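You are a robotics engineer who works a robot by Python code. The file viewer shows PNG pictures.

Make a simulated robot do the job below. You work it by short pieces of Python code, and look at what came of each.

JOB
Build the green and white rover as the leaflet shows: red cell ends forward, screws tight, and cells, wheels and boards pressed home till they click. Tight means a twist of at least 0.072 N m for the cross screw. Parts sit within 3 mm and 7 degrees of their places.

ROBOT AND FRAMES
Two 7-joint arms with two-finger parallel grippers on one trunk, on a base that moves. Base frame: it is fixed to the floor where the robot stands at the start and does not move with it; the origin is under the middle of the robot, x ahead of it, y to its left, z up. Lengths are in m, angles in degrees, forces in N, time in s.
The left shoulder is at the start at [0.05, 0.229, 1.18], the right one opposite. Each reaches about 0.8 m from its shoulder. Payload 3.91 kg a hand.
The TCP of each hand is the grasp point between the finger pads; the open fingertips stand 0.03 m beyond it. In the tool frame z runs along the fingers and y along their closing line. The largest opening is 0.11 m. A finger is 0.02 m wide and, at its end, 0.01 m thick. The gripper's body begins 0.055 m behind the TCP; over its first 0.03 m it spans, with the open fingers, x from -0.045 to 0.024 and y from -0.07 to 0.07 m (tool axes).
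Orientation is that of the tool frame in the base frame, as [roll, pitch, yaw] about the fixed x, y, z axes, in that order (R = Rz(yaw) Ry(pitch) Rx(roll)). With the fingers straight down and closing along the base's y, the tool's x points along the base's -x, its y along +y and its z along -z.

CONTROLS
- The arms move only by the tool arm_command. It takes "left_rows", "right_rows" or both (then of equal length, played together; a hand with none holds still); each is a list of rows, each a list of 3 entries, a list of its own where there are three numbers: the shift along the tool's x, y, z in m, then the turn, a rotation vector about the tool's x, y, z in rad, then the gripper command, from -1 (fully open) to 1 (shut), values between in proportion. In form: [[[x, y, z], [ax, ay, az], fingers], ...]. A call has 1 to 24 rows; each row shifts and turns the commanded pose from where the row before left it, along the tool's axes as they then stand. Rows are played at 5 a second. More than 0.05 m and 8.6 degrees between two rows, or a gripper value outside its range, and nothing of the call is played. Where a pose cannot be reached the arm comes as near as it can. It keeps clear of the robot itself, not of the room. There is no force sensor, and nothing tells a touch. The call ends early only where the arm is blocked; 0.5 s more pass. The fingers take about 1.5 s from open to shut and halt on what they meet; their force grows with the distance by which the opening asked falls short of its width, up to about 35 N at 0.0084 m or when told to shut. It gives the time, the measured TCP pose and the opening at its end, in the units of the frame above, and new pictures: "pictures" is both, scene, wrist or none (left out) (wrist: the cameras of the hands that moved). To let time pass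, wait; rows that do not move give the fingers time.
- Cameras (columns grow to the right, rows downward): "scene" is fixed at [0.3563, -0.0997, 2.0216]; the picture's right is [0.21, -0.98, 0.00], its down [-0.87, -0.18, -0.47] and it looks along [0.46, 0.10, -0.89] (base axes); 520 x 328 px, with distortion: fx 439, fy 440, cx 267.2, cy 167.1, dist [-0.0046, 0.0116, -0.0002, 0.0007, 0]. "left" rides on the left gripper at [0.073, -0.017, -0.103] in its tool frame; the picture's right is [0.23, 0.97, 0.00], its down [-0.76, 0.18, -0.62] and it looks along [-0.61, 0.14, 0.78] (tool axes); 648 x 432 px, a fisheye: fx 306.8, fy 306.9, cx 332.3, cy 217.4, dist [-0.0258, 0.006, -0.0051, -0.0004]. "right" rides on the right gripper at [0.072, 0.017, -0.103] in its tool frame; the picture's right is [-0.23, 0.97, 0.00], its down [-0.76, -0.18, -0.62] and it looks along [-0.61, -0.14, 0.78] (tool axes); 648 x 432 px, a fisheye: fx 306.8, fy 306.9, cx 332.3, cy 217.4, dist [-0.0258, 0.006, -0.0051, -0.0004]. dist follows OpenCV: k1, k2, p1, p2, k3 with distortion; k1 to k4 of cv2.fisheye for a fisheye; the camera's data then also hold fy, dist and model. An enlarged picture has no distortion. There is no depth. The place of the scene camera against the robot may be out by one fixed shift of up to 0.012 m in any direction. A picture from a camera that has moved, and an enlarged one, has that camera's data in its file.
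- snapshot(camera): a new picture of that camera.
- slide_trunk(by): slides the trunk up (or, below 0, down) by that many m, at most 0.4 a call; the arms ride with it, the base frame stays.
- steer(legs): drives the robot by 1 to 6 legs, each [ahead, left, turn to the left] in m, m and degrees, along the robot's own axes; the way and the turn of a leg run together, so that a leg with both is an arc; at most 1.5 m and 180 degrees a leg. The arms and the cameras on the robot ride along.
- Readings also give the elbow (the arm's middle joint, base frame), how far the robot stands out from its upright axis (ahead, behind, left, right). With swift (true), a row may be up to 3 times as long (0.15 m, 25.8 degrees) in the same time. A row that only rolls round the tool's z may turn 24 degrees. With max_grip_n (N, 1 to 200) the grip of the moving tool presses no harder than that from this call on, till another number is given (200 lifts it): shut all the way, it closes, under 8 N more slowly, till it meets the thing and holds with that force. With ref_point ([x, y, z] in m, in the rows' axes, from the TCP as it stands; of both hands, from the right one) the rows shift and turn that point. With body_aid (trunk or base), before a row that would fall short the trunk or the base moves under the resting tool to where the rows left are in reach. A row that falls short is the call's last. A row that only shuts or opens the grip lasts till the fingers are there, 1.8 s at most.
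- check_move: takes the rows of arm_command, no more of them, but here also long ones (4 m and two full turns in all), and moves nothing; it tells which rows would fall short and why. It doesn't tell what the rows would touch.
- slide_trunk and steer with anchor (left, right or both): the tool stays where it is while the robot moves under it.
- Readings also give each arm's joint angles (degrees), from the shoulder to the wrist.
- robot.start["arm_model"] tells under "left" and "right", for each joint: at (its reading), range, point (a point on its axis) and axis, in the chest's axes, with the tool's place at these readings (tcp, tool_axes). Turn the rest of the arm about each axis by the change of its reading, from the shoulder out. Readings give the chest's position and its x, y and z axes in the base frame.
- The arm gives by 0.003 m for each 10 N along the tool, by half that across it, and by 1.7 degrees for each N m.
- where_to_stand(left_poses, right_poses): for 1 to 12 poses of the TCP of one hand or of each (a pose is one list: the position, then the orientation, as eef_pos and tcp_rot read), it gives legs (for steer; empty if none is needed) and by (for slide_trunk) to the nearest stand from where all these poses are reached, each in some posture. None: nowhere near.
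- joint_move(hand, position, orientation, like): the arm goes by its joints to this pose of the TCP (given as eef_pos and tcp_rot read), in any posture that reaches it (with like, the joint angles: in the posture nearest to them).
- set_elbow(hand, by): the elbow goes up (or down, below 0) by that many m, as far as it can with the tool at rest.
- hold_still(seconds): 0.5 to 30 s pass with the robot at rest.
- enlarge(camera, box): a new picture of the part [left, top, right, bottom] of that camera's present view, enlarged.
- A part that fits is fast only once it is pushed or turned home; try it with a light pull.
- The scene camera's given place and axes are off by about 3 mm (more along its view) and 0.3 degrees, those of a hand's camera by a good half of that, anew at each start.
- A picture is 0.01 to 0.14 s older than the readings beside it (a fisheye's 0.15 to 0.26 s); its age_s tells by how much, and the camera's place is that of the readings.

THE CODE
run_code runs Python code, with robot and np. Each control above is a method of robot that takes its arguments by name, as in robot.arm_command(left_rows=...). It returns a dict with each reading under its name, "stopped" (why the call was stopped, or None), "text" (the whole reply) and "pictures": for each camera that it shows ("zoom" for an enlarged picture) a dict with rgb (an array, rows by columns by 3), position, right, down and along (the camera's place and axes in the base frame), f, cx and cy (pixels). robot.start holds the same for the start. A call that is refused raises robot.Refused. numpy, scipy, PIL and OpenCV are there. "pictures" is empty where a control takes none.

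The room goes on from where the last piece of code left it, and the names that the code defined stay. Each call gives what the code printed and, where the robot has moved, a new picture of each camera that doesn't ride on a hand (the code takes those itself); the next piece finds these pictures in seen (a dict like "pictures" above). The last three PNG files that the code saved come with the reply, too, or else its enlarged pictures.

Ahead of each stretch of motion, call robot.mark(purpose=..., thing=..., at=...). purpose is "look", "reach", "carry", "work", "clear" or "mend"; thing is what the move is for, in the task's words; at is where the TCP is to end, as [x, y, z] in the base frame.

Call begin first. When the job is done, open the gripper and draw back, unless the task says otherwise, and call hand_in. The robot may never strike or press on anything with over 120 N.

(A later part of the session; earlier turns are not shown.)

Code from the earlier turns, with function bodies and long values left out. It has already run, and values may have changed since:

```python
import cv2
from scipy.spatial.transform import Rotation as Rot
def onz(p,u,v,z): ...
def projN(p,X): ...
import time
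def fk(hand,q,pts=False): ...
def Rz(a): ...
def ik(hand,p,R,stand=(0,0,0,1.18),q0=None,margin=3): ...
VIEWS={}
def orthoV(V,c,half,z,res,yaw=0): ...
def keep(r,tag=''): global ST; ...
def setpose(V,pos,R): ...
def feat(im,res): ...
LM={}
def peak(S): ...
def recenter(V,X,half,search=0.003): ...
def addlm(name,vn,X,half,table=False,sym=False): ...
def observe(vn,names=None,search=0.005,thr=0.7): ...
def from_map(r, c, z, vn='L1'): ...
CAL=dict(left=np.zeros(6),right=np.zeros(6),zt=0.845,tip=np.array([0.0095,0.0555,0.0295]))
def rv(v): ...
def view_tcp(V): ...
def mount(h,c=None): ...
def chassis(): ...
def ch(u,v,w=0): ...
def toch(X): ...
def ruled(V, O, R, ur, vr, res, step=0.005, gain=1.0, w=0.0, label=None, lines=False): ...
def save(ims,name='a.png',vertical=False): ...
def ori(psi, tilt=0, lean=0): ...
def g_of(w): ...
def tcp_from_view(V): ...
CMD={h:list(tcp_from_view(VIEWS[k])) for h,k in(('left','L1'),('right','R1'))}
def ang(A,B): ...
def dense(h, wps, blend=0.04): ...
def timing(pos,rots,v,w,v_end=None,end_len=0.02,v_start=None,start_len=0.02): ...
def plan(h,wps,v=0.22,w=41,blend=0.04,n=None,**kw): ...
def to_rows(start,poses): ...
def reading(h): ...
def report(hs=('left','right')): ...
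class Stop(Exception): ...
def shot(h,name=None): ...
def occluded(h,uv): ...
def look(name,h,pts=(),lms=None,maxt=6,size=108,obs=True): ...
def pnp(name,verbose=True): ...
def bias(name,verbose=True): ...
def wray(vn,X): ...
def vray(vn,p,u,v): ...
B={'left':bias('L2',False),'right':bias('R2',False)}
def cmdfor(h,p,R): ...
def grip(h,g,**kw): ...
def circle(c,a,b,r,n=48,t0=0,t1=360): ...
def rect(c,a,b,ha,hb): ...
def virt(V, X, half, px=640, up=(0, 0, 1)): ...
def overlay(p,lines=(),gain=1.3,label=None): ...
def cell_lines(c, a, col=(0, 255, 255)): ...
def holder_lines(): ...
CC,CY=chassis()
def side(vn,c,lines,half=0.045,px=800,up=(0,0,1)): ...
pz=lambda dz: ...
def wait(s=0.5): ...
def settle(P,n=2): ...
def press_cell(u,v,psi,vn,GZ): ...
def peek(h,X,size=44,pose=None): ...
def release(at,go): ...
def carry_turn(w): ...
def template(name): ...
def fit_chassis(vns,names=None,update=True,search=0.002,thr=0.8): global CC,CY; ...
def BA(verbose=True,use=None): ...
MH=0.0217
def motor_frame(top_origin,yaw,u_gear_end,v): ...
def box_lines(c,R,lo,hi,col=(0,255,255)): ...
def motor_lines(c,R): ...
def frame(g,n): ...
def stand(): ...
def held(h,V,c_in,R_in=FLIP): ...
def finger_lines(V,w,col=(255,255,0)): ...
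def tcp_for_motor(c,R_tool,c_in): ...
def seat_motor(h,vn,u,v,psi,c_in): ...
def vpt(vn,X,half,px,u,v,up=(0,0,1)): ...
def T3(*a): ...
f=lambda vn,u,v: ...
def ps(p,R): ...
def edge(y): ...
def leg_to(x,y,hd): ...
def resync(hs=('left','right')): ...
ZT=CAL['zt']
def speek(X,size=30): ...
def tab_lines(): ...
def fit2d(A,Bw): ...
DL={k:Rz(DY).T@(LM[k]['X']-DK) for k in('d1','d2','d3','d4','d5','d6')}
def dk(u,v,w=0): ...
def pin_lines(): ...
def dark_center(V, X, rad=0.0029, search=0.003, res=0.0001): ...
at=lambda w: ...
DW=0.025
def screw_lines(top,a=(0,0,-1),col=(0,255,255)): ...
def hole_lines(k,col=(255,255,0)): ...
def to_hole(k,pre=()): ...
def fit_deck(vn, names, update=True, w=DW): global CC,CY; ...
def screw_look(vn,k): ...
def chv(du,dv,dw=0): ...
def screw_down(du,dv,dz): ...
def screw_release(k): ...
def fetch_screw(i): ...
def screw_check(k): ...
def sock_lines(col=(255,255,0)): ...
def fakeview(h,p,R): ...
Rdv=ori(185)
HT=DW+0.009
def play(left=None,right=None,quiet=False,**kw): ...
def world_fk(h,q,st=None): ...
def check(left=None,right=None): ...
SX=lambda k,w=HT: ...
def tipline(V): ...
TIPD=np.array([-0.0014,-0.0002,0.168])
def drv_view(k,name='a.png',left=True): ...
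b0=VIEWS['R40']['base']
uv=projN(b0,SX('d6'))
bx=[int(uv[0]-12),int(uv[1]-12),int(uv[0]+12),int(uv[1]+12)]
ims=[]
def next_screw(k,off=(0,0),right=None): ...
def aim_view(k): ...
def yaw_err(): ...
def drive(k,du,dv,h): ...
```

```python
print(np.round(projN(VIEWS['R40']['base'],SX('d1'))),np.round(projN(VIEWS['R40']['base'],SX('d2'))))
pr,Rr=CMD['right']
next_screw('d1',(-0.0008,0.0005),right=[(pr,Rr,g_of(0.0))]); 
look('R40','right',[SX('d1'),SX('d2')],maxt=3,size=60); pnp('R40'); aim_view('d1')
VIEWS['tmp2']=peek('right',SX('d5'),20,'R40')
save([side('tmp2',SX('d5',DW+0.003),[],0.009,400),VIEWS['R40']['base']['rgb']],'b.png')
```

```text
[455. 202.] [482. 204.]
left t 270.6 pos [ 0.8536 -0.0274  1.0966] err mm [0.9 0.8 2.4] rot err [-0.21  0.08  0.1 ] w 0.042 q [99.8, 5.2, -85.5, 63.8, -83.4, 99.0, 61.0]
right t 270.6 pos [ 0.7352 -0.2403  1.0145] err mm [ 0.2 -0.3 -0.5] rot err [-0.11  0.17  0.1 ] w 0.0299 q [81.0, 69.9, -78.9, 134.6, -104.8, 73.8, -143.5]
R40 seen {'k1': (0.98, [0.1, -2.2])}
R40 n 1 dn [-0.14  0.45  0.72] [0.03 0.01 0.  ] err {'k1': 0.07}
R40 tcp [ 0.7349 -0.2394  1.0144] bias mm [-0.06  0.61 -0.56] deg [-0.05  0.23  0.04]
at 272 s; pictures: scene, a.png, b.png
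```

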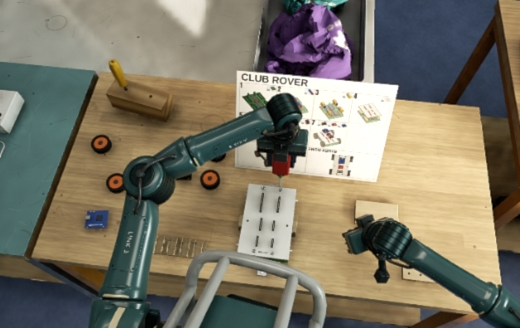

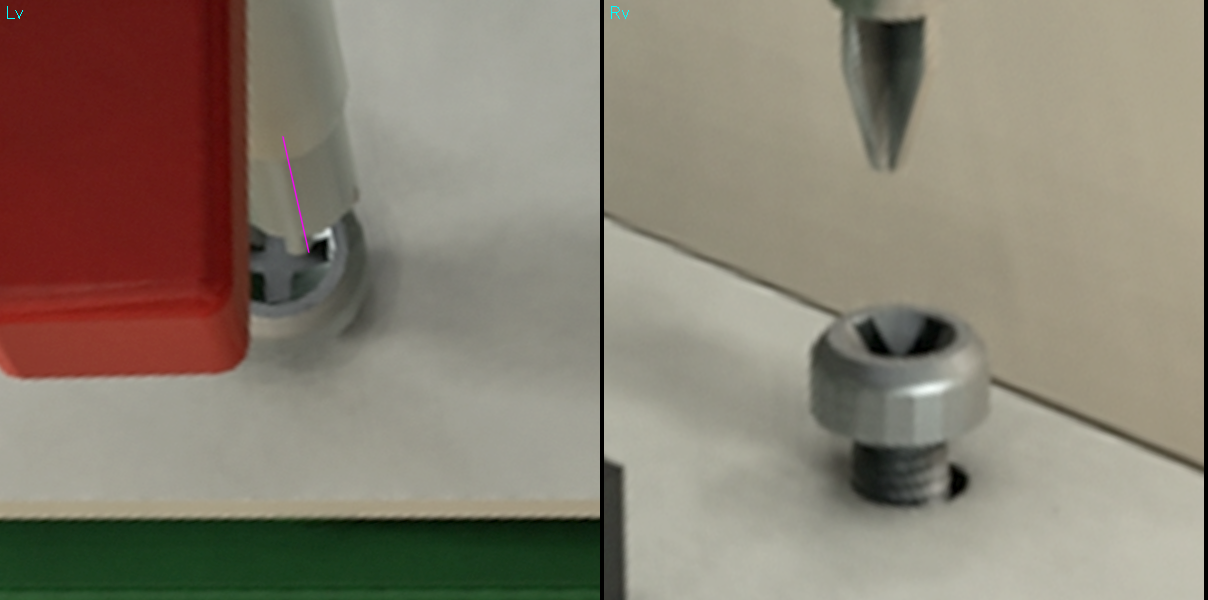

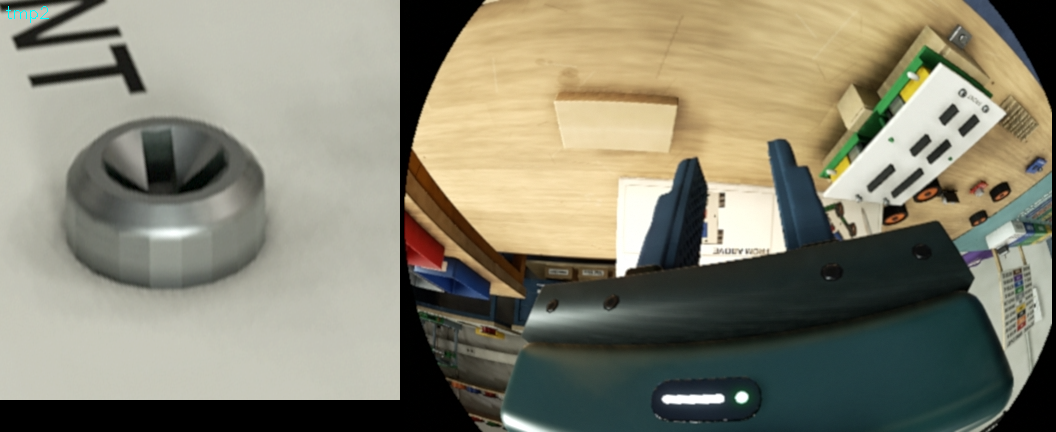

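```python
def drive(k,du,dv,h):
    p,R=CMD['left']; q=p+chv(du,dv); s=q-[0,0,h+0.0029]; y0=yaw_err(); j0=ST['left_joint angles'][6]
    robot.mark(purpose='work',thing='screw',at=(s-[0,0,0.004]).tolist())
    play([(q+(s-q)*t,R,1.0) for t in(0.05,0.3,0.6,0.85,1.0)]+[(s-[0,0,d],R,1.0) for d in(0.002,0.004,0.005)]+[(s-[0,0,d],R,1.0) for d in np.linspace(0.0053,0.0095,14)])
    hits=0
    for i in range(10):
        wait(0.5); e=yaw_err()-y0; print('  t',ST['t'],'twist %.2f'%e,'j7 %.1f'%(ST['left_joint angles'][6]-j0),'dz %.1f'%((reading('left')[0][2]-s[2])*1000))
        hits+=e>0.25
        if hits>=2: break
    # ease off so that the driver stops, bit still in the cross
    play([(s-[0,0,0.006],R,1.0),(s-[0,0,0.003],R,1.0),(s-[0,0,0.003],R,1.0)])
    drv_view(k)
drive('d1',-0.0011,-0.0023,0.0078)
```

```text
left t 276.8 pos [ 0.8522 -0.029   1.0817] err mm [0.4 1.5 7.7] rot err [-0.2  -0.02  0.2 ] w 0.042 q [98.5, 5.5, -86.1, 65.0, -84.2, 97.5, 61.8]
  t 277.4 twist 0.10 j7 0.8 dz -2.3
  t 278.0 twist 0.10 j7 0.8 dz -2.4
  t 278.6 twist 0.30 j7 1.0 dz -2.6
  t 279.2 twist 0.40 j7 1.1 dz -1.8
left t 280.2 pos [ 0.8528 -0.0298  1.0821] err mm [1.  0.7 1.6] rot err [-0.22  0.18  0.  ] w 0.042 q [98.5, 5.4, -86.1, 65.0, -84.1, 97.7, 61.7]
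at 280 s; pictures: scene, a.png
```

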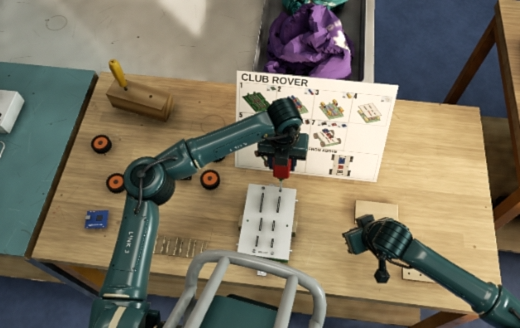

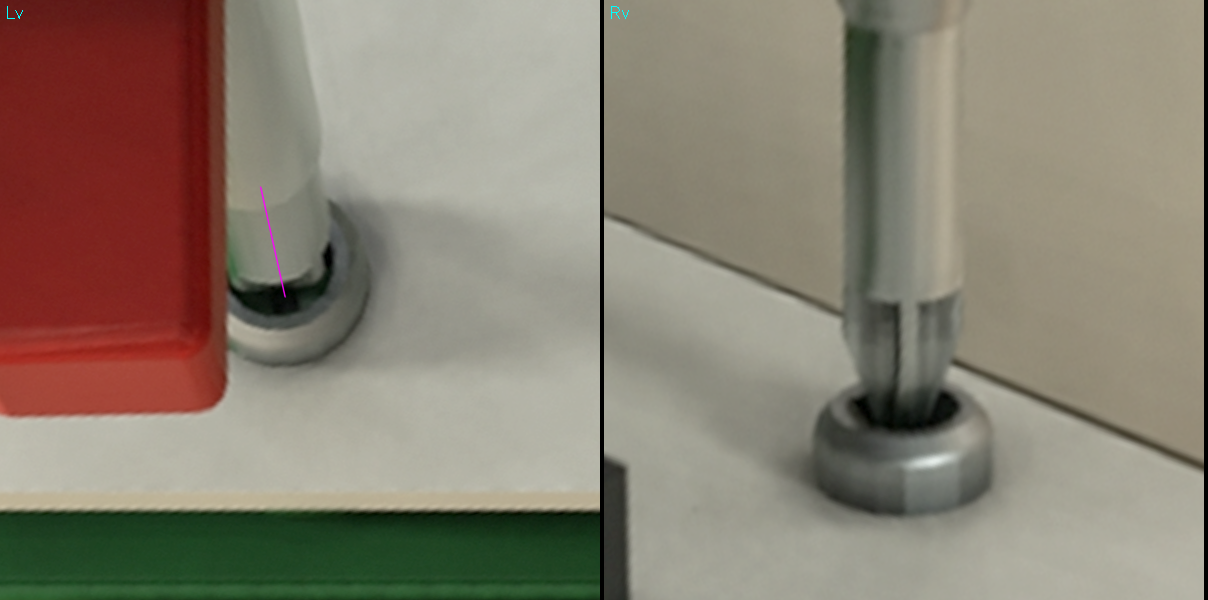

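```python
next_screw('d2',(-0.0018,-0.0015)); aim_view('d2')
```

```text
left t 281.8 pos [0.8469 0.0181 1.0969] err mm [-0.7  0.5  2.7] rot err [-0.22  0.18  0.  ] w 0.042 q [99.6, 13.4, -85.2, 71.6, -83.2, 99.4, 60.6]
at 282 s; pictures: scene, a.png
```

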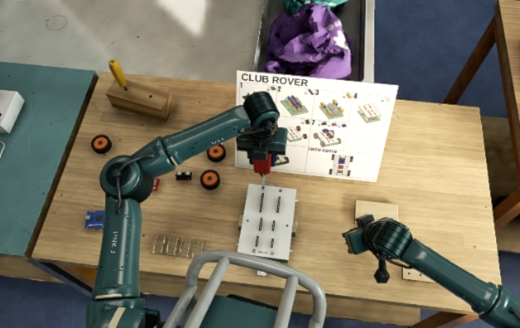

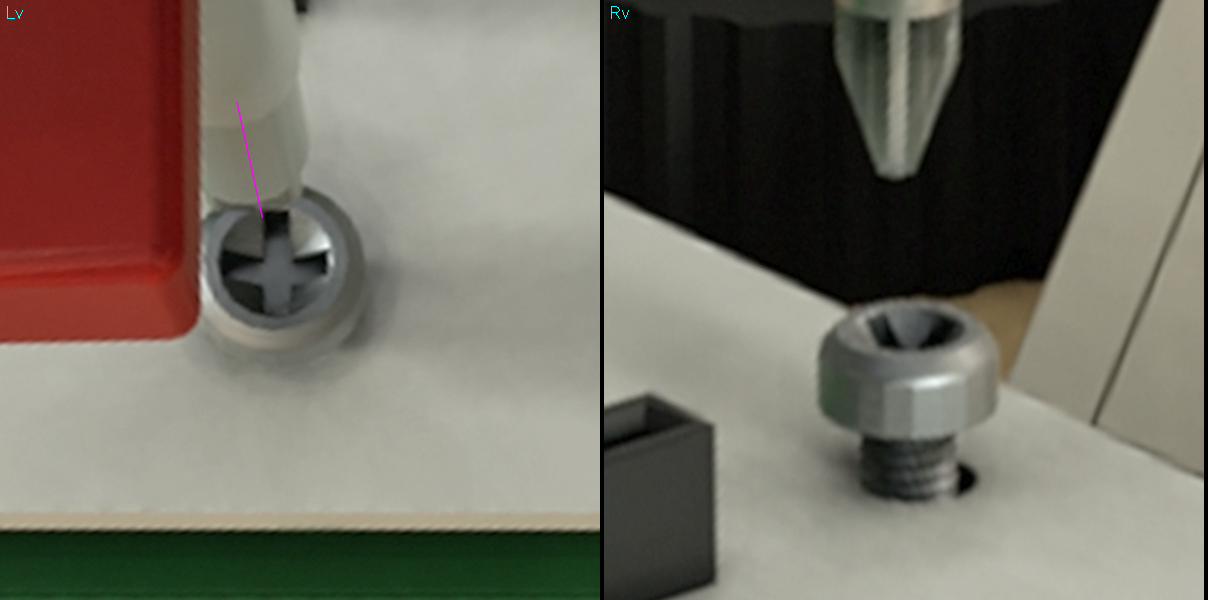

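```python
drive('d2',0.001,0.0001,0.0082)
```

```text
left t 286.3 pos [0.8477 0.0182 1.0824] err mm [-0.9  0.4  8.8] rot err [-0.08 -0.21  0.1 ] w 0.042 q [98.2, 13.7, -85.8, 72.4, -84.2, 98.1, 60.9]
  t 286.9 twist 0.10 j7 0.3 dz -0.4
  t 287.5 twist 0.20 j7 0.5 dz -2.7
  t 288.3 twist 0.70 j7 0.8 dz -1.5
  t 288.8 twist 0.70 j7 0.8 dz -1.5
left t 289.4 pos [0.8499 0.0173 1.0871] err mm [ 1.3 -0.5  7. ] rot err [ 0.01 -0.1   0.8 ] w 0.042 q [98.9, 13.3, -85.7, 71.6, -83.9, 98.7, 61.3]
at 289 s; pictures: scene, a.png
```

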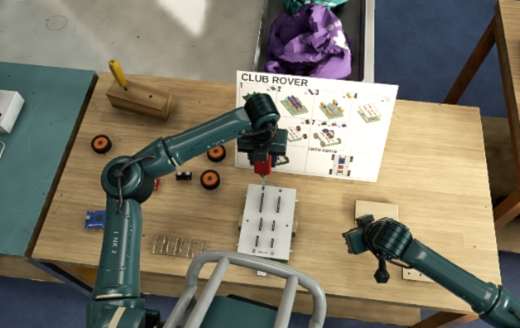

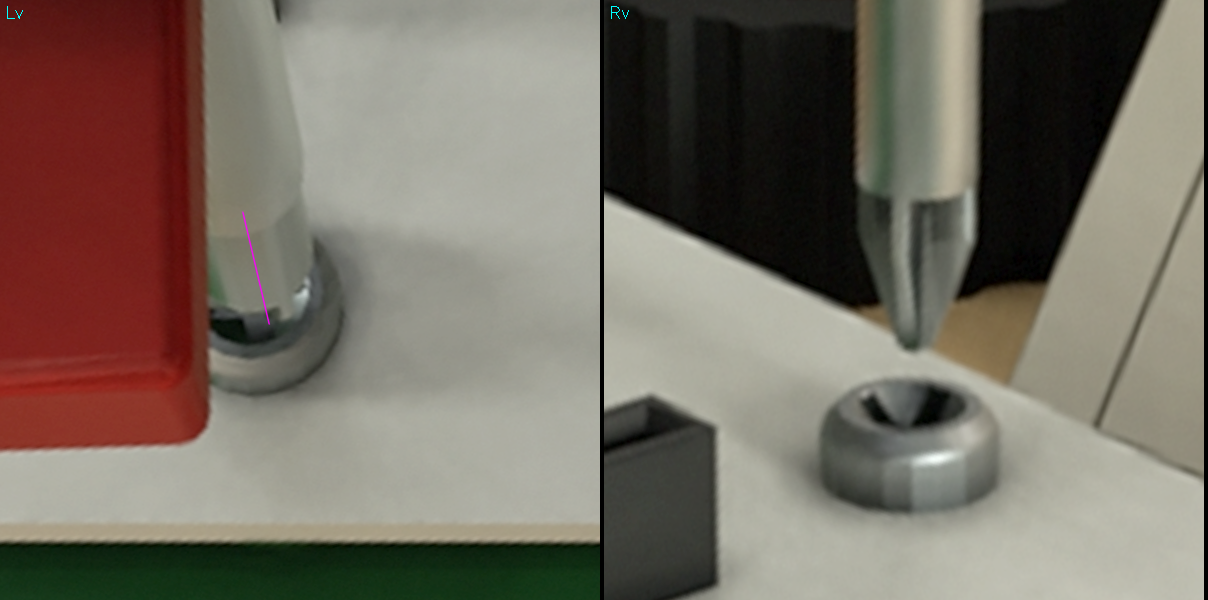

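```python
resync(['left'])
FAR2=(0.302,0.285,-49.0)
for tp in ([0.88,0.27,1.115],[1.078,0.423,1.11],[1.078,0.423,1.025]):
    q,e,a=ik('left',tp,ori(173.4),FAR2+(1.18,),[95,65,-75,60,-85,100,20]); print(np.round(q),round(e,1))
p=CMD['left'][0]; wp=np.array([0.885,0.265,1.115])
robot.mark(purpose='carry',thing='screwdriver',at=wp.tolist())
play(settle(plan('left',[(np.r_[p[:2],1.113],),(wp,ori(174))],v_start=0.06,start_len=0.012,blend=0.012),1))
VIEWS['Sk']=speek([ch(-0.05,0,0.025),ch(0.05,0,0.025)],60)
save([side('R40',SX('d1'),[],0.001,10)]+[side('Sk',ch(0,0,DW),[],0.13,600,up=(1,0,0))])
r=keep(robot.steer(legs=[leg_to(*FAR2)],anchor='left'),'steer'); print(r['text']); resync()
```

```text
[ 97.  78. -75. 103. -83. 111.  68.] 0.0
[ 104.   71.  -81.   42. -104.  108.   12.] 0.0
[ 90.  75. -81.  49. -96.  96.  16.] 0.0
left t 292.0 pos [0.8839 0.2655 1.1161] err mm [-1.1  0.5  1.1] rot err [-0.07  0.31  0.4 ] w 0.042 q [100.7, 36.9, -84.9, 63.6, -87.3, 104.3, 18.3]
t: 299.9
left_eef_pos: [0.8882, 0.2676, 1.1156]
left_tcp_rot: [179.7, 0.1, -5.8]
left_width: 0.0418
left_joint angles: [101.5, 77.7, -80.5, 101.9, -82.8, 109.4, 68.7]
left_elbow: [0.7962, 0.5336, 1.2004]
right_eef_pos: [0.4053, -0.146, 1.0164]
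right_tcp_rot: [180.0, 24.8, 160.6]
right_width: 0.0002
right_joint angles: [80.9, 69.8, -78.8, 134.6, -104.8, 73.9, -143.4]
right_elbow: [0.0376, -0.1798, 1.1669]
trunk travel left (down, up): [-0.402, 0.101]
robot x, y, heading: [0.3071, 0.2854, -48.9]
stands out: [0.459, 0.295, 0.588, 0.574]
chest position: [0.3078, 0.2876, 1.1811]
chest axes: [[0.6577, -0.7533, 0.0], [0.7533, 0.6577, -0.0004], [0.0003, 0.0003, 1.0]]
at 300 s; pictures: scene, a.png
```

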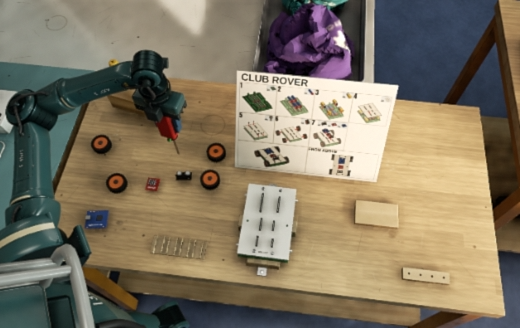

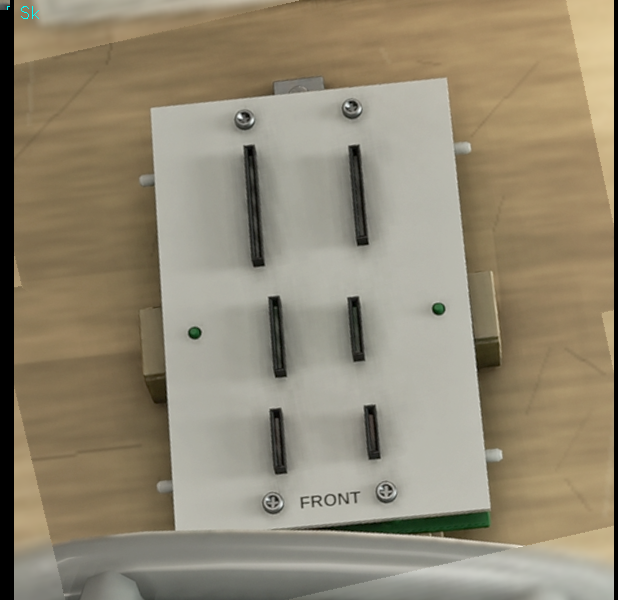

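```python
TIPD=np.array([-0.0027,-0.0002,0.168]); HD=np.array([1.0782,0.4235,0.9195])
Rv=ori(173.4); hov=HD+[0,0,0.008]-Rv@TIPD
robot.mark(purpose='carry',thing='screwdriver',at=hov.tolist())
play(settle(plan('left',[(hov+[0,0,0.016],Rv),(hov,)],v=0.18,v_end=0.05,end_len=0.005,blend=0.012)))
VIEWS['Sd1']=speek([HD+[0,0,0.01]],20); VIEWS['Lv']=peek('left',HD,30)
save([side('Sd1',HD,tipline(VIEWS['Lv']),0.025,500),side('Lv',HD,tipline(VIEWS['Lv']),0.025,500,up=(-1,0,0))])
```

```text
left t 302.4 pos [1.0815 0.4237 1.0958] err mm [0.6 0.7 0.3] rot err [-0.2   0.02  0.3 ] w 0.0418 q [99.4, 72.8, -78.5, 46.4, -102.2, 106.5, 14.7]
at 302 s; pictures: scene, a.png
```

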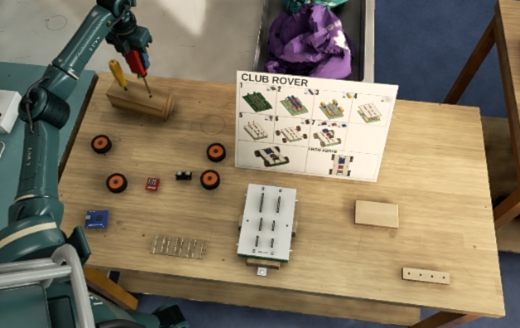

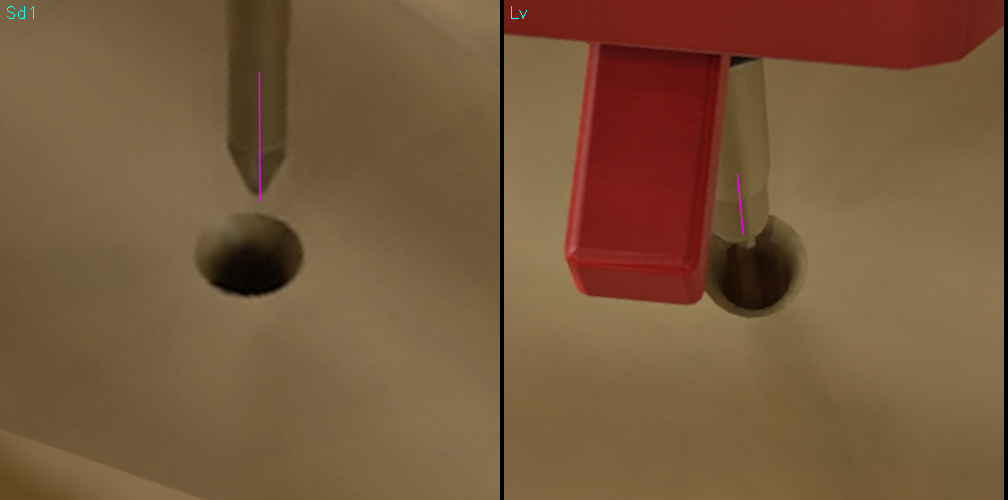

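```python
p,R=CMD['left']; q=p+[0.0002,0.001,0]; e=np.array([q[0]-0.001,q[1],1.0238])
robot.mark(purpose='carry',thing='screwdriver',at=e.tolist())
play(settle(plan('left',[(q-[0,0,0.004],),(e,)],v=0.07,v_end=0.03,end_len=0.006,blend=0.002),1))
robot.mark(purpose='clear',thing='screwdriver',at=e.tolist())
grip('left',g_of(0.06))
VIEWS['Sd2']=speek([[1.078,0.423,0.94]],40)
save([side('Sd0',[1.078,0.423,0.95],[],0.05,400),side('Sd2',[1.078,0.423,0.95],[],0.05,400)])
for k in('w1','w2','w3'): print(k,LM[k]['X'])
w4=np.array([0.925,0.545,LM['w1']['X'][2]])
save([ruled(VIEWS[k],w4,np.eye(3),(-0.04,0.04),(-0.04,0.04),0.0002,0.01,1.3,0,k) for k in('S0','L14')]+[ruled(VIEWS[k],LM['w3']['X'],np.eye(3),(-0.04,0.04),(-0.04,0.04),0.0002,0.01,1.3,0,k) for k in('L14','L1')],'b.png')
save([side(k,LM['w1']['X']-[0,0,0.01],[],0.04,520) for k in('L15','R27','L14')],'c.png')
```

```text
left t 304.3 pos [1.0793 0.4251 1.0237] err mm [-0.8  1.1 -0.1] rot err [-0.3   0.03  0.3 ] w 0.0418 q [89.3, 76.7, -82.1, 51.8, -94.4, 95.3, 17.3]
left t 305.1 pos [1.0794 0.425  1.0237] err mm [-0.7  1.  -0.1] rot err [ 0.2  -0.02  0.2 ] w 0.0601 q [89.3, 76.4, -82.2, 51.4, -94.8, 95.6, 17.3]
w1 [0.8679 0.1826 0.8692]
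w2 [0.9598 0.1892 0.8687]
w3 [0.7997 0.4457 0.8702]
at 305 s; pictures: scene, a.png, b.png, c.png
```

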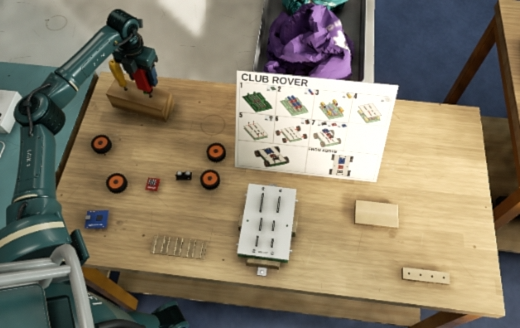

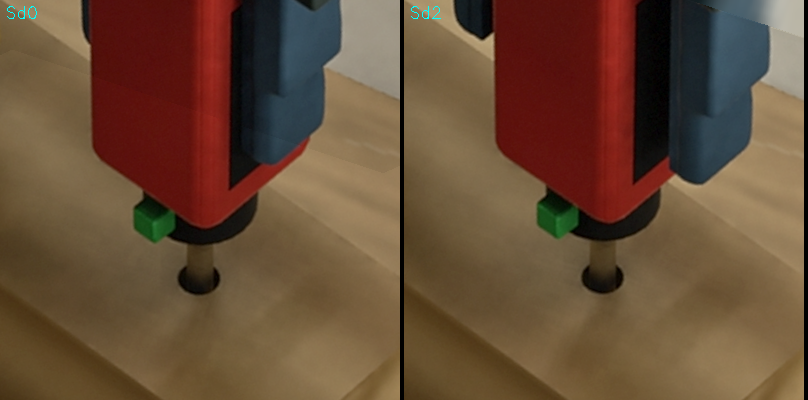

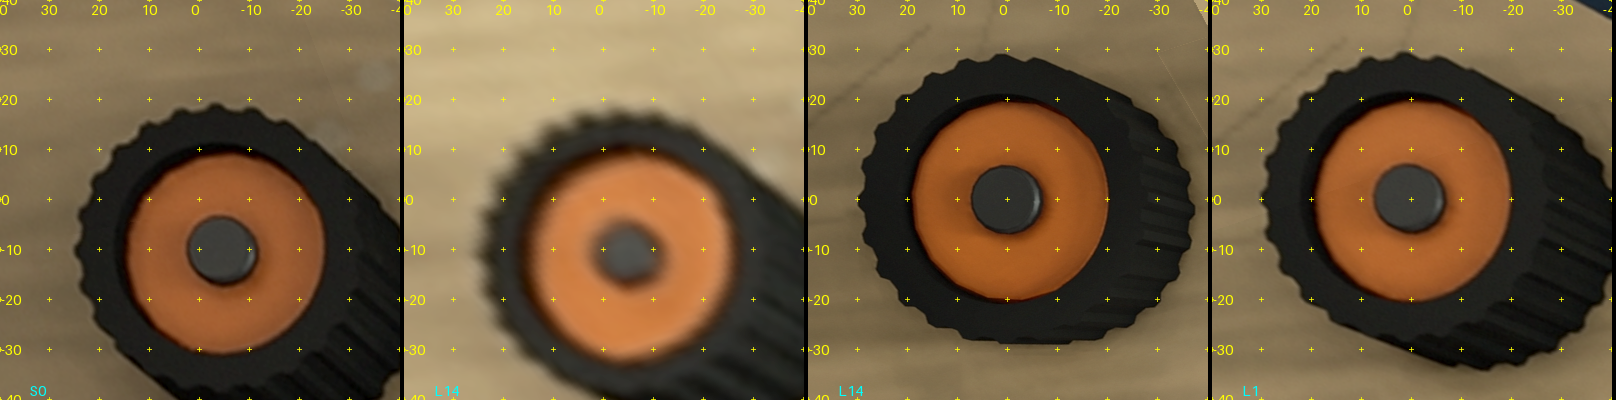

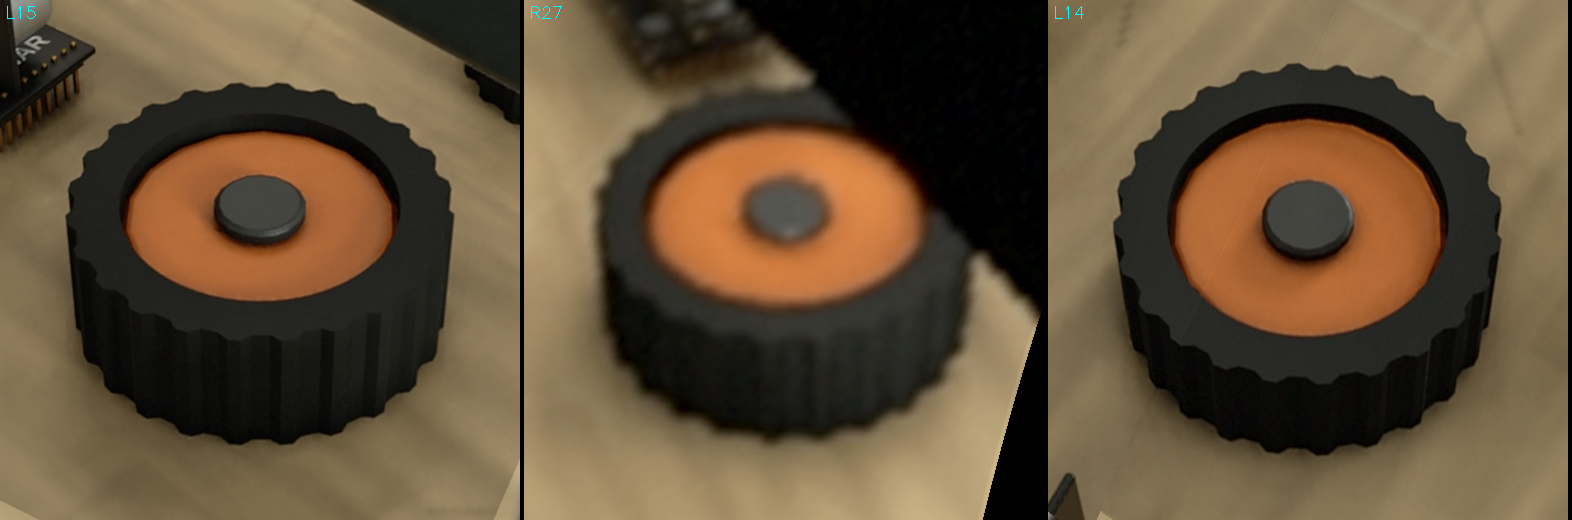

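```python
WT=0.020; TW=28
W={'w1':LM['w1']['X'].copy(),'w2':LM['w2']['X'].copy(),'w3':LM['w3']['X'].copy(),'w4':np.array([0.9147,0.5404,0.8695])}
for k in W: W[k][2]=ZT+WT/2
def wheel_lines(c,a,col=(0,255,255)):
    a=np.array(a,float); b=np.cross(a,[0.3,0.9,0.2]); b/=np.linalg.norm(b); d=np.cross(a,b)
    return [(circle(c+a*WT/2,b,d,0.029,72),col),(circle(c+a*WT/2,b,d,0.021,72),col),(circle(c+a*(WT/2),b,d,0.0062),col),(circle(c-a*WT/2,b,d,0.029,72),(0,160,255))]
inW=np.array([0,0,0.027]); gw=g_of(0.074)
Rw=ori(95,-TW); pg=W['w4']-Rw@inW
B['left']=(np.array([0,0.0005,0.0008]),np.eye(3)); pgc,Rg=cmdfor('left',pg,Rw)
p=CMD['left'][0]
P=settle(plan('left',[(p+[0,0,0.075],),(p+[-0.03,0,0.095],),([0.96,0.45,1.09],ori(150,-5),gw),(pgc+[0,0,0.07],Rg),(pgc+[0,0,0.025],)],v_start=0.1,start_len=0.05,v_end=0.08,end_len=0.005,blend=[0.008,0.02,0.05,0.03]))
print(check(P+[(pgc,Rg,0)])['text'])
robot.mark(purpose='reach',thing='wheel',at=pg.tolist())
play(P)
look('L50','left',[W['w4']],maxt=3); pnp('L50')
save([side('L50',W['w4'],wheel_lines(W['w4'],[0,0,1]),0.04,700),VIEWS['L50']['base']['rgb']])
```

```text
every row is in reach
left t 309.2 pos [0.9144 0.5277 0.9074] err mm [-1.4  0.4 -0.3] rot err [0.08 0.18 0.29] w 0.0743 q [79.4, 100.8, -100.7, 99.6, -107.9, 92.0, -34.2]
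L50 seen {}
L50 n 0 dn [0. 0. 0.] [0. 0. 0.] err {}
L50 tcp [0.9144 0.5277 0.908 ] bias mm [-1.45  0.42  0.31] deg [0.04 0.19 0.32]
at 309 s; pictures: scene, a.png
```

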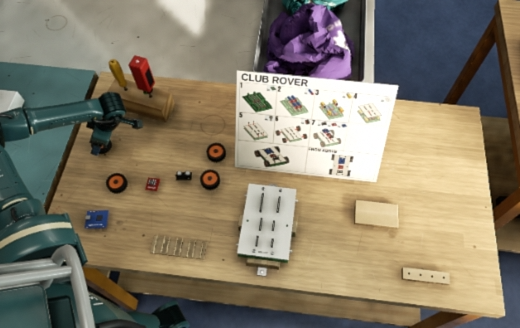

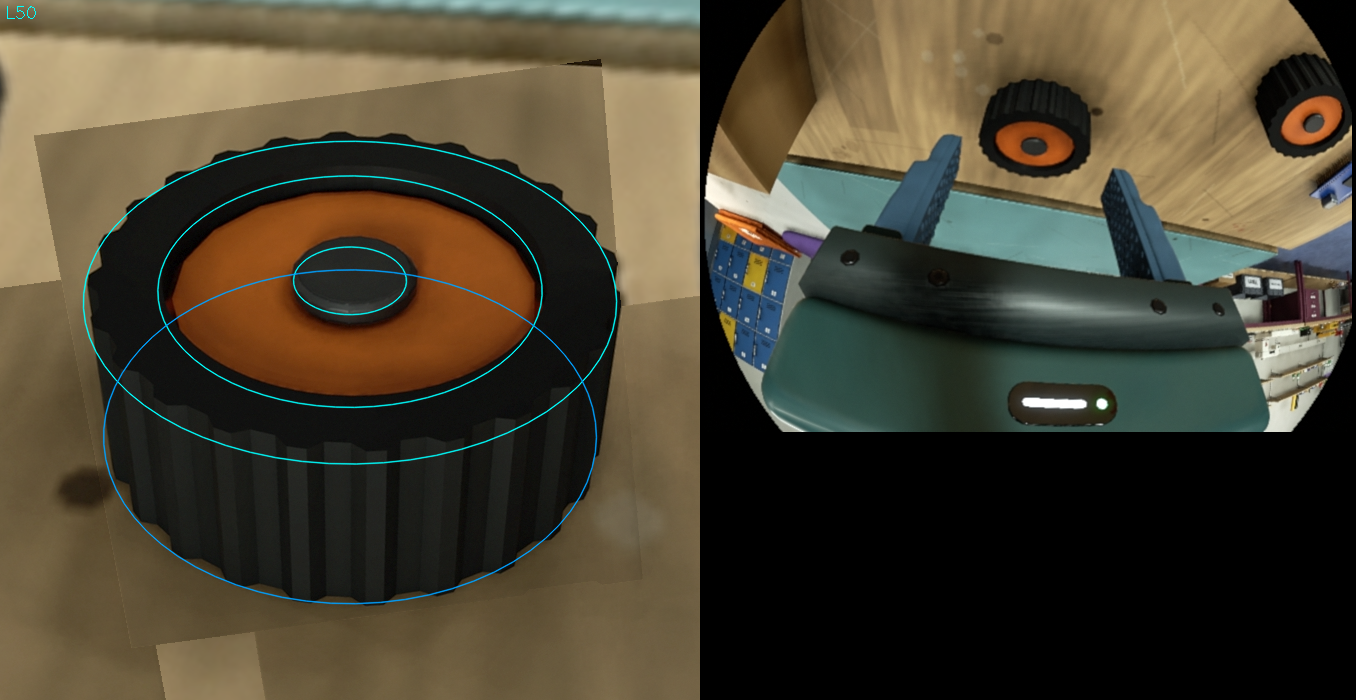

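```python
WT=0.0215
for k in W: W[k][2]=ZT+WT/2
res_=0.0005; c0_=(0.87,0.0); hx,hy=0.31,0.66
Mo=orthoV(VIEWS['S0'],c0_,(hx,hy),ZT,res_)
hsv=cv2.cvtColor(Mo,cv2.COLOR_RGB2HSV).astype(int)
wood=((hsv[...,0]>=12)&(hsv[...,0]<=22)&(hsv[...,1]>60)&(hsv[...,1]<165)&(hsv[...,2]>55)).astype(np.uint8)
wood=cv2.morphologyEx(wood,cv2.MORPH_CLOSE,np.ones((15,15),np.uint8))
XS=c0_[0]+hx-(np.arange(Mo.shape[0])+.5)*res_; YS=c0_[1]+hy-(np.arange(Mo.shape[1])+.5)*res_
XX,YY=np.meshgrid(XS,YS,indexing='ij')
wood[(XX<edge(YY)+0.004)]=0; wood[YY>0.60+0.0875*(XX-0.55)]=0
for (x0,x1,y0,y1) in((0.62,0.89,-0.11,0.085),(0.615,0.69,0.13,0.30),(1.02,1.3,0.35,0.62),(0.68,0.75,-0.52,-0.37),(0.78,0.95,-0.42,-0.2)): wood[(XX>x0)&(XX<x1)&(YY>y0)&(YY<y1)]=0
wood=cv2.erode(wood,np.ones((41,41),np.uint8))
F=feat(Mo,res_); E=cv2.cornerMinEigenVal(F,21,3)*wood
pts=[]; E2=E.copy()
for _ in range(45):
    i,j=np.unravel_index(E2.argmax(),E2.shape); 
    X=np.array([XS[i],YS[j],ZT]); cv2.circle(E2,(int(j),int(i)),60,0,-1)
    if min(np.linalg.norm(L['X'][:2]-X[:2]) for L in LM.values() if L['table'])>0.02: pts.append(X)
use=[v for v in('L0','L1','R1','L2','R2','L3','L6','L7','L8','L9','R10','L13','R13','L14','L15','L19','L20','R24','R24b','R27','L22','L50')]
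for n,X in enumerate(pts): addlm('t%d'%n,'S0',X,0.009,True)
new=['t%d'%n for n in range(len(pts))]
for v in use: observe(v,new,search=0.003,thr=0.8)
for n in new:
    if len(LM[n]['obs'])<3: del LM[n]
print({n:(np.round(LM[n]['X'][:2],3).tolist(),len(LM[n]['obs'])) for n in new if n in LM})
for k in('w1','w2','w3'): LM[k]['live']=False; LM[k]['obs']={v:o for v,o in LM[k]['obs'].items() if v in('L1','S0')}
for k in DL:
    for v in('R25','R26'): LM[k]['obs'].pop(v,None)
for v in('L16','L17','L18','L21','L23','R40'):
    for L in LM.values(): L['obs'].pop(v,None)
t0=time.time(); BA(1); print(time.time()-t0); print(chassis()); bias('L50')
```

```text
{'t2': ([0.875, 0.415], 5), 't3': ([0.676, -0.209], 3), 't4': ([0.952, -0.608], 4), 't7': ([0.948, 0.498], 3), 't8': ([0.926, 0.086], 5), 't9': ([0.695, 0.589], 6), 't10': ([1.044, -0.381], 4), 't11': ([0.804, 0.408], 7), 't12': ([1.022, 0.288], 3), 't13': ([1.025, 0.218], 4), 't15': ([0.871, -0.634], 3), 't16': ([1.054, 0.268], 4), 't17': ([0.77, 0.559], 7), 't18': ([0.689, 0.403], 9), 't21': ([0.759, -0.271], 4), 't22': ([0.655, -0.336], 4), 't24': ([0.907, -0.628], 3), 't28': ([0.707, 0.131], 14), 't29': ([1.07, 0.197], 3), 't30': ([0.995, 0.302], 4), 't33': ([0.868, 0.144], 10), 't34': ([0.78, 0.388], 7), 't35': ([0.96, -0.353], 5), 't36': ([0.665, 0.586], 4)}
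left mm [ 0.48  0.62 -0.04] deg [-0.146 -0.151 -0.017] sd [0.19 0.14 0.56]
right mm [ 0.53 -0.26 -0.63] deg [-0.095 -0.133  0.264] sd [0.23 0.17 0.58]
zt 0.8497 +-0.0006 tip [0.0097 0.0559 0.0297] rms mm 0.23 worst [('S0', 't8', 1.6), ('L0', 't24', 1.34), ('L1', 't8', 1.17), ('R2', 't3', 1.11)]
14.676588773727417
(array([ 0.7603, -0.0122,  0.8884]), np.float64(5.019232905839604))
L50 tcp [0.9142 0.5277 0.9082] bias mm [-1.61  0.42  0.47] deg [0.04 0.19 0.32]
at 309 s; pictures: none, as the robot has not moved
```

```python
def obs_err(n,v):
    V=VIEWS[v]; return np.linalg.norm(np.cross((LM[n]['X']-V['pos'])@V['R'],LM[n]['obs'][v][0]))*1000
for n in list(LM):
    if n.startswith('t') and n[1:].isdigit():
        bad=[v for v in LM[n]['obs'] if obs_err(n,v)>0.5]
        if len(bad)>=2 or 'S0' in bad: del LM[n]
        else:
            for v in bad: del LM[n]['obs'][v]
V=VIEWS['L50']
for n,(u,v) in dict(k6=(1097-700,111),k7=(994-700,38)).items():
    X=onz(V['base'],u,v,ZT); V['z']+=peek('left',X,50)['z']; setpose(V,V['pos'],V['R']); addlm(n,'L50',X,0.006,True,True)
    for vn in('S0','L1','L14','L22','R1'): print(n,vn,observe(vn,[n],0.003,0.8))
BA(1); ZT=CAL['zt']
B['left']=bias('L50')
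W['w4'][:2]+=[0.0003,0]
pgc,Rg=cmdfor('left',W['w4']-Rw@inW,Rw)
play(settle(plan('left',[(pgc,Rg)],v=0.05)))
look('L51','left',[W['w4']],maxt=3); pnp('L51')
save([side('L51',W['w4'],wheel_lines(W['w4'],[0,0,1]),0.036,760)])
```

```text
k6 S0 {'k6': (0.87, [0.2, 0.3])}
k6 L1 {'k6': (0.9, [0.3, 0.4])}
k6 L14 {}
k6 L22 {}
k6 R1 {}
k7 S0 {'k7': (0.99, [-0.0, 0.0])}
k7 L1 {}
k7 L14 {'k7': (0.82, [-0.1, 1.0])}
k7 L22 {}
k7 R1 {}
left mm [0.4  0.58 0.05] deg [-0.132 -0.14  -0.003] sd [0.19 0.14 0.56]
right mm [ 0.5  -0.28 -0.52] deg [-0.09  -0.13   0.269] sd [0.23 0.17 0.57]
zt 0.8496 +-0.0006 tip [0.0097 0.0559 0.0297] rms mm 0.10 worst [('L15', 't18', 0.4), ('S0', 'k7', 0.37), ('L14', 'k7', 0.33), ('R1', 't11', 0.31)]
L50 tcp [0.9142 0.5278 0.9083] bias mm [-1.58  0.56  0.57] deg [0.04 0.18 0.33]
left t 310.5 pos [0.9175 0.5262 0.8839] err mm [-0.2 -1.   0.2] rot err [0.22 0.37 0.12] w 0.0743 q [77.2, 98.4, -103.1, 97.2, -107.9, 87.3, -33.3]
L51 seen {'t7': (0.98, [0.1, 0.9]), 't17': (0.99, [-1.1, 1.3]), 'k6': (0.98, [-0.6, 1.1]), 'k7': (0.99, [0.1, 0.8])}
L51 n 4 dn [-0.02 -0.25 -0.63] [-0.   -0.    0.01] err {'t7': 0.03, 't17': 0.04, 'k6': 0.23, 'k7': 0.08}
L51 tcp [0.9176 0.5265 0.8833] bias mm [-0.07 -0.73 -0.42] deg [0.16 0.35 0.22]
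at 311 s; pictures: scene, a.png
```

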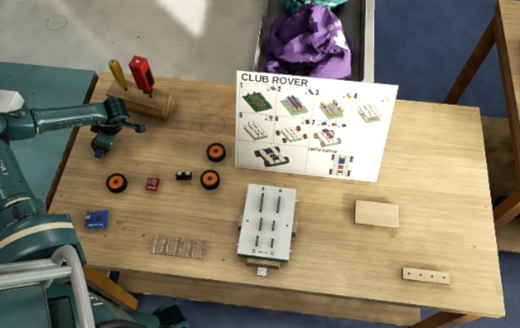

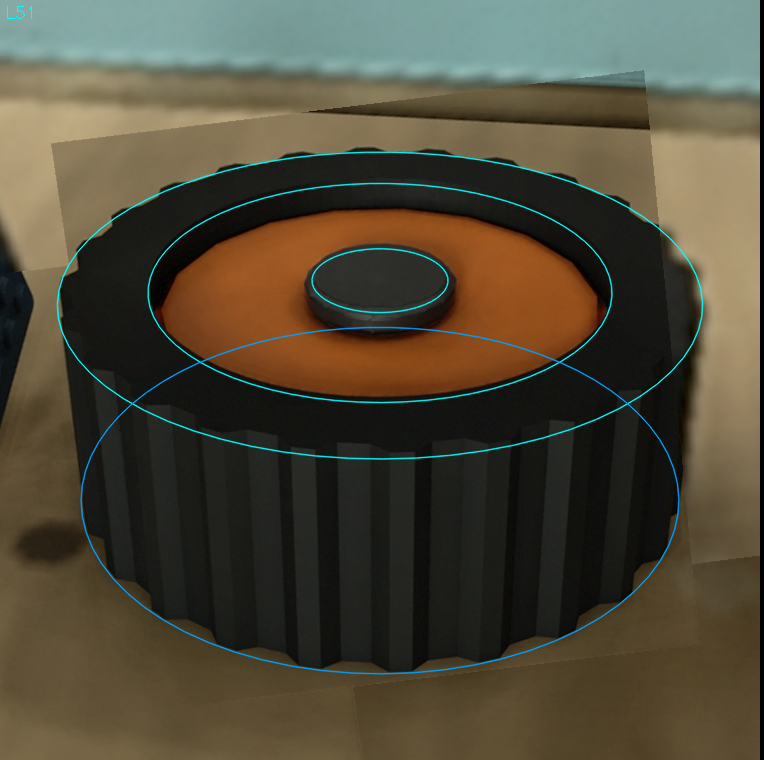

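```python
WT=0.0218
for k in W: W[k][2]=ZT+WT/2
W['w4'][:2]+=[0,0.0004]
grip('left',1.0,max_grip_n=200); wait()
look('L52','left',[W['w4']],maxt=3); pnp('L52')
def in_hand_wheel(vn,c):
    p,R=tcp_from_view(VIEWS[vn]); cin=R.T@(c-p); print('wheel in hand',cin,'axis',R.T@[0,0,1]); cin[1]=0
    a=R.T@np.array([0,0,1.]); a[1]=0; return cin,a/np.linalg.norm(a)
cW,aW=in_hand_wheel('L52',W['w4'])
def wheel_held(vn,cin,ain):
    p,R=tcp_from_view(VIEWS[vn]); return p+R@cin,R@ain
c,a=wheel_held('L52',cW,aW)
save([side('L52',c,wheel_lines(c,a),0.036,760)])
ST3=(0.325,0.02,15.0)
def place_ori(sv,t=TW): return ori(CY+90*sv,90-t)
def seat_pt(su,sv,gap=0.0): return ch(su*0.0718,sv*(0.067+WT/2+gap),MH/2)
for nm,h,c,Rr,q0 in (('LR','left',seat_pt(1,1),place_ori(1),[60,50,-70,90,-60,40,-90]),('LF','left',seat_pt(-1,1),place_ori(1),[60,50,-70,90,-60,40,-90]),('RR','right',seat_pt(1,-1),place_ori(-1),[60,50,-70,90,-60,40,-90]),('RF','right',seat_pt(-1,-1),place_ori(-1),[60,50,-70,90,-60,40,-90]),('w1','right',W['w1'],ori(35,-TW),[80,30,-80,70,-100,70,-130]),('w2','right',W['w2'],ori(35,-TW),[80,30,-80,70,-100,70,-130]),('w3','left',W['w3'],ori(95,-TW),[80,60,-90,90,-100,90,-50])):
    q,e,an=ik(h,c-Rr@inW,Rr,ST3+(1.18,),q0); print(nm,np.round(q),round(e,1),'elbow z %.2f'%(fk(h,q,True)[2][3][2]+1.18))
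```

```text
left t 311.6 pos [0.9173 0.5262 0.8841] err mm [-0.4 -1.   0.4] rot err [ 0.17 -0.16  0.24] w 0.0565 q [77.1, 98.6, -103.1, 97.6, -108.3, 87.2, -32.8]
L52 seen {'t7': (0.98, [0.1, 0.3]), 't17': (0.99, [-1.1, 0.8]), 'k6': (0.91, [-0.0, 1.0]), 'k7': (0.99, [0.1, 0.2])}
L52 n 4 dn [-0.09  0.14 -0.51] [-0.   -0.02  0.  ] err {'t7': 0.04, 't17': 0.05, 'k6': 0.47, 'k7': 0.09}
L52 tcp [0.9173 0.5264 0.8838] bias mm [-0.38 -0.83  0.09] deg [ 0.16 -0.19  0.16]
wheel in hand [-0.0019  0.0012  0.0274] axis [-0.4708 -0.0066 -0.8822]
LR [ 70.  21. -90.  69. -41.  49. -83.] 0.0 elbow z 1.08
LF [ 59.  38. -86. 107. -67.  35. -60.] 0.0 elbow z 1.05
RR [ 49.  66. -68.  88. -38.  56. -92.] 0.0 elbow z 1.09
RF [  45.   87.  -80.  118.  -30.   38. -103.] 0.0 elbow z 1.16
w1 [  75.   14.  -93.   82. -127.   64. -124.] 0.0 elbow z 1.10
w2 [  77.    6.  -91.   54. -115.   56. -145.] 0.0 elbow z 1.11
w3 [  81.   30. -100.   71. -116.   90.  -54.] 0.0 elbow z 1.13
at 312 s; pictures: scene, a.png
```

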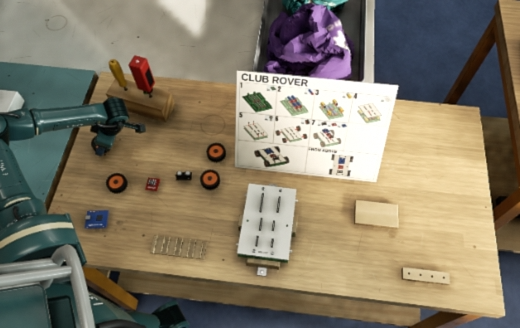

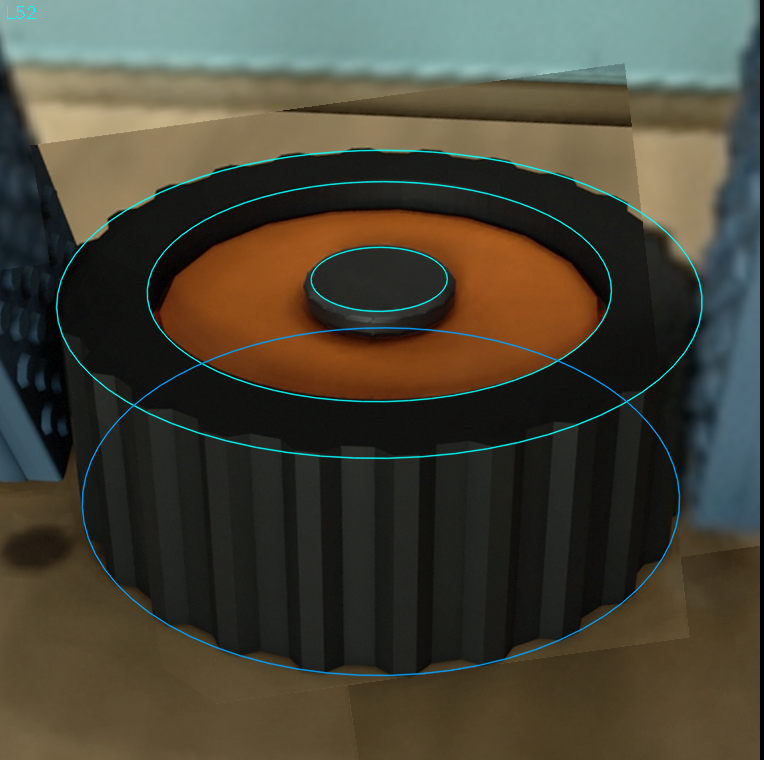

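```python
r=robot.snapshot(camera='scene')
from PIL import Image
Image.fromarray(r['pictures']['scene']['rgb']).resize((1560,984),Image.LANCZOS).save('sc.png')
```

```text
at 312 s; pictures: sc.png
```

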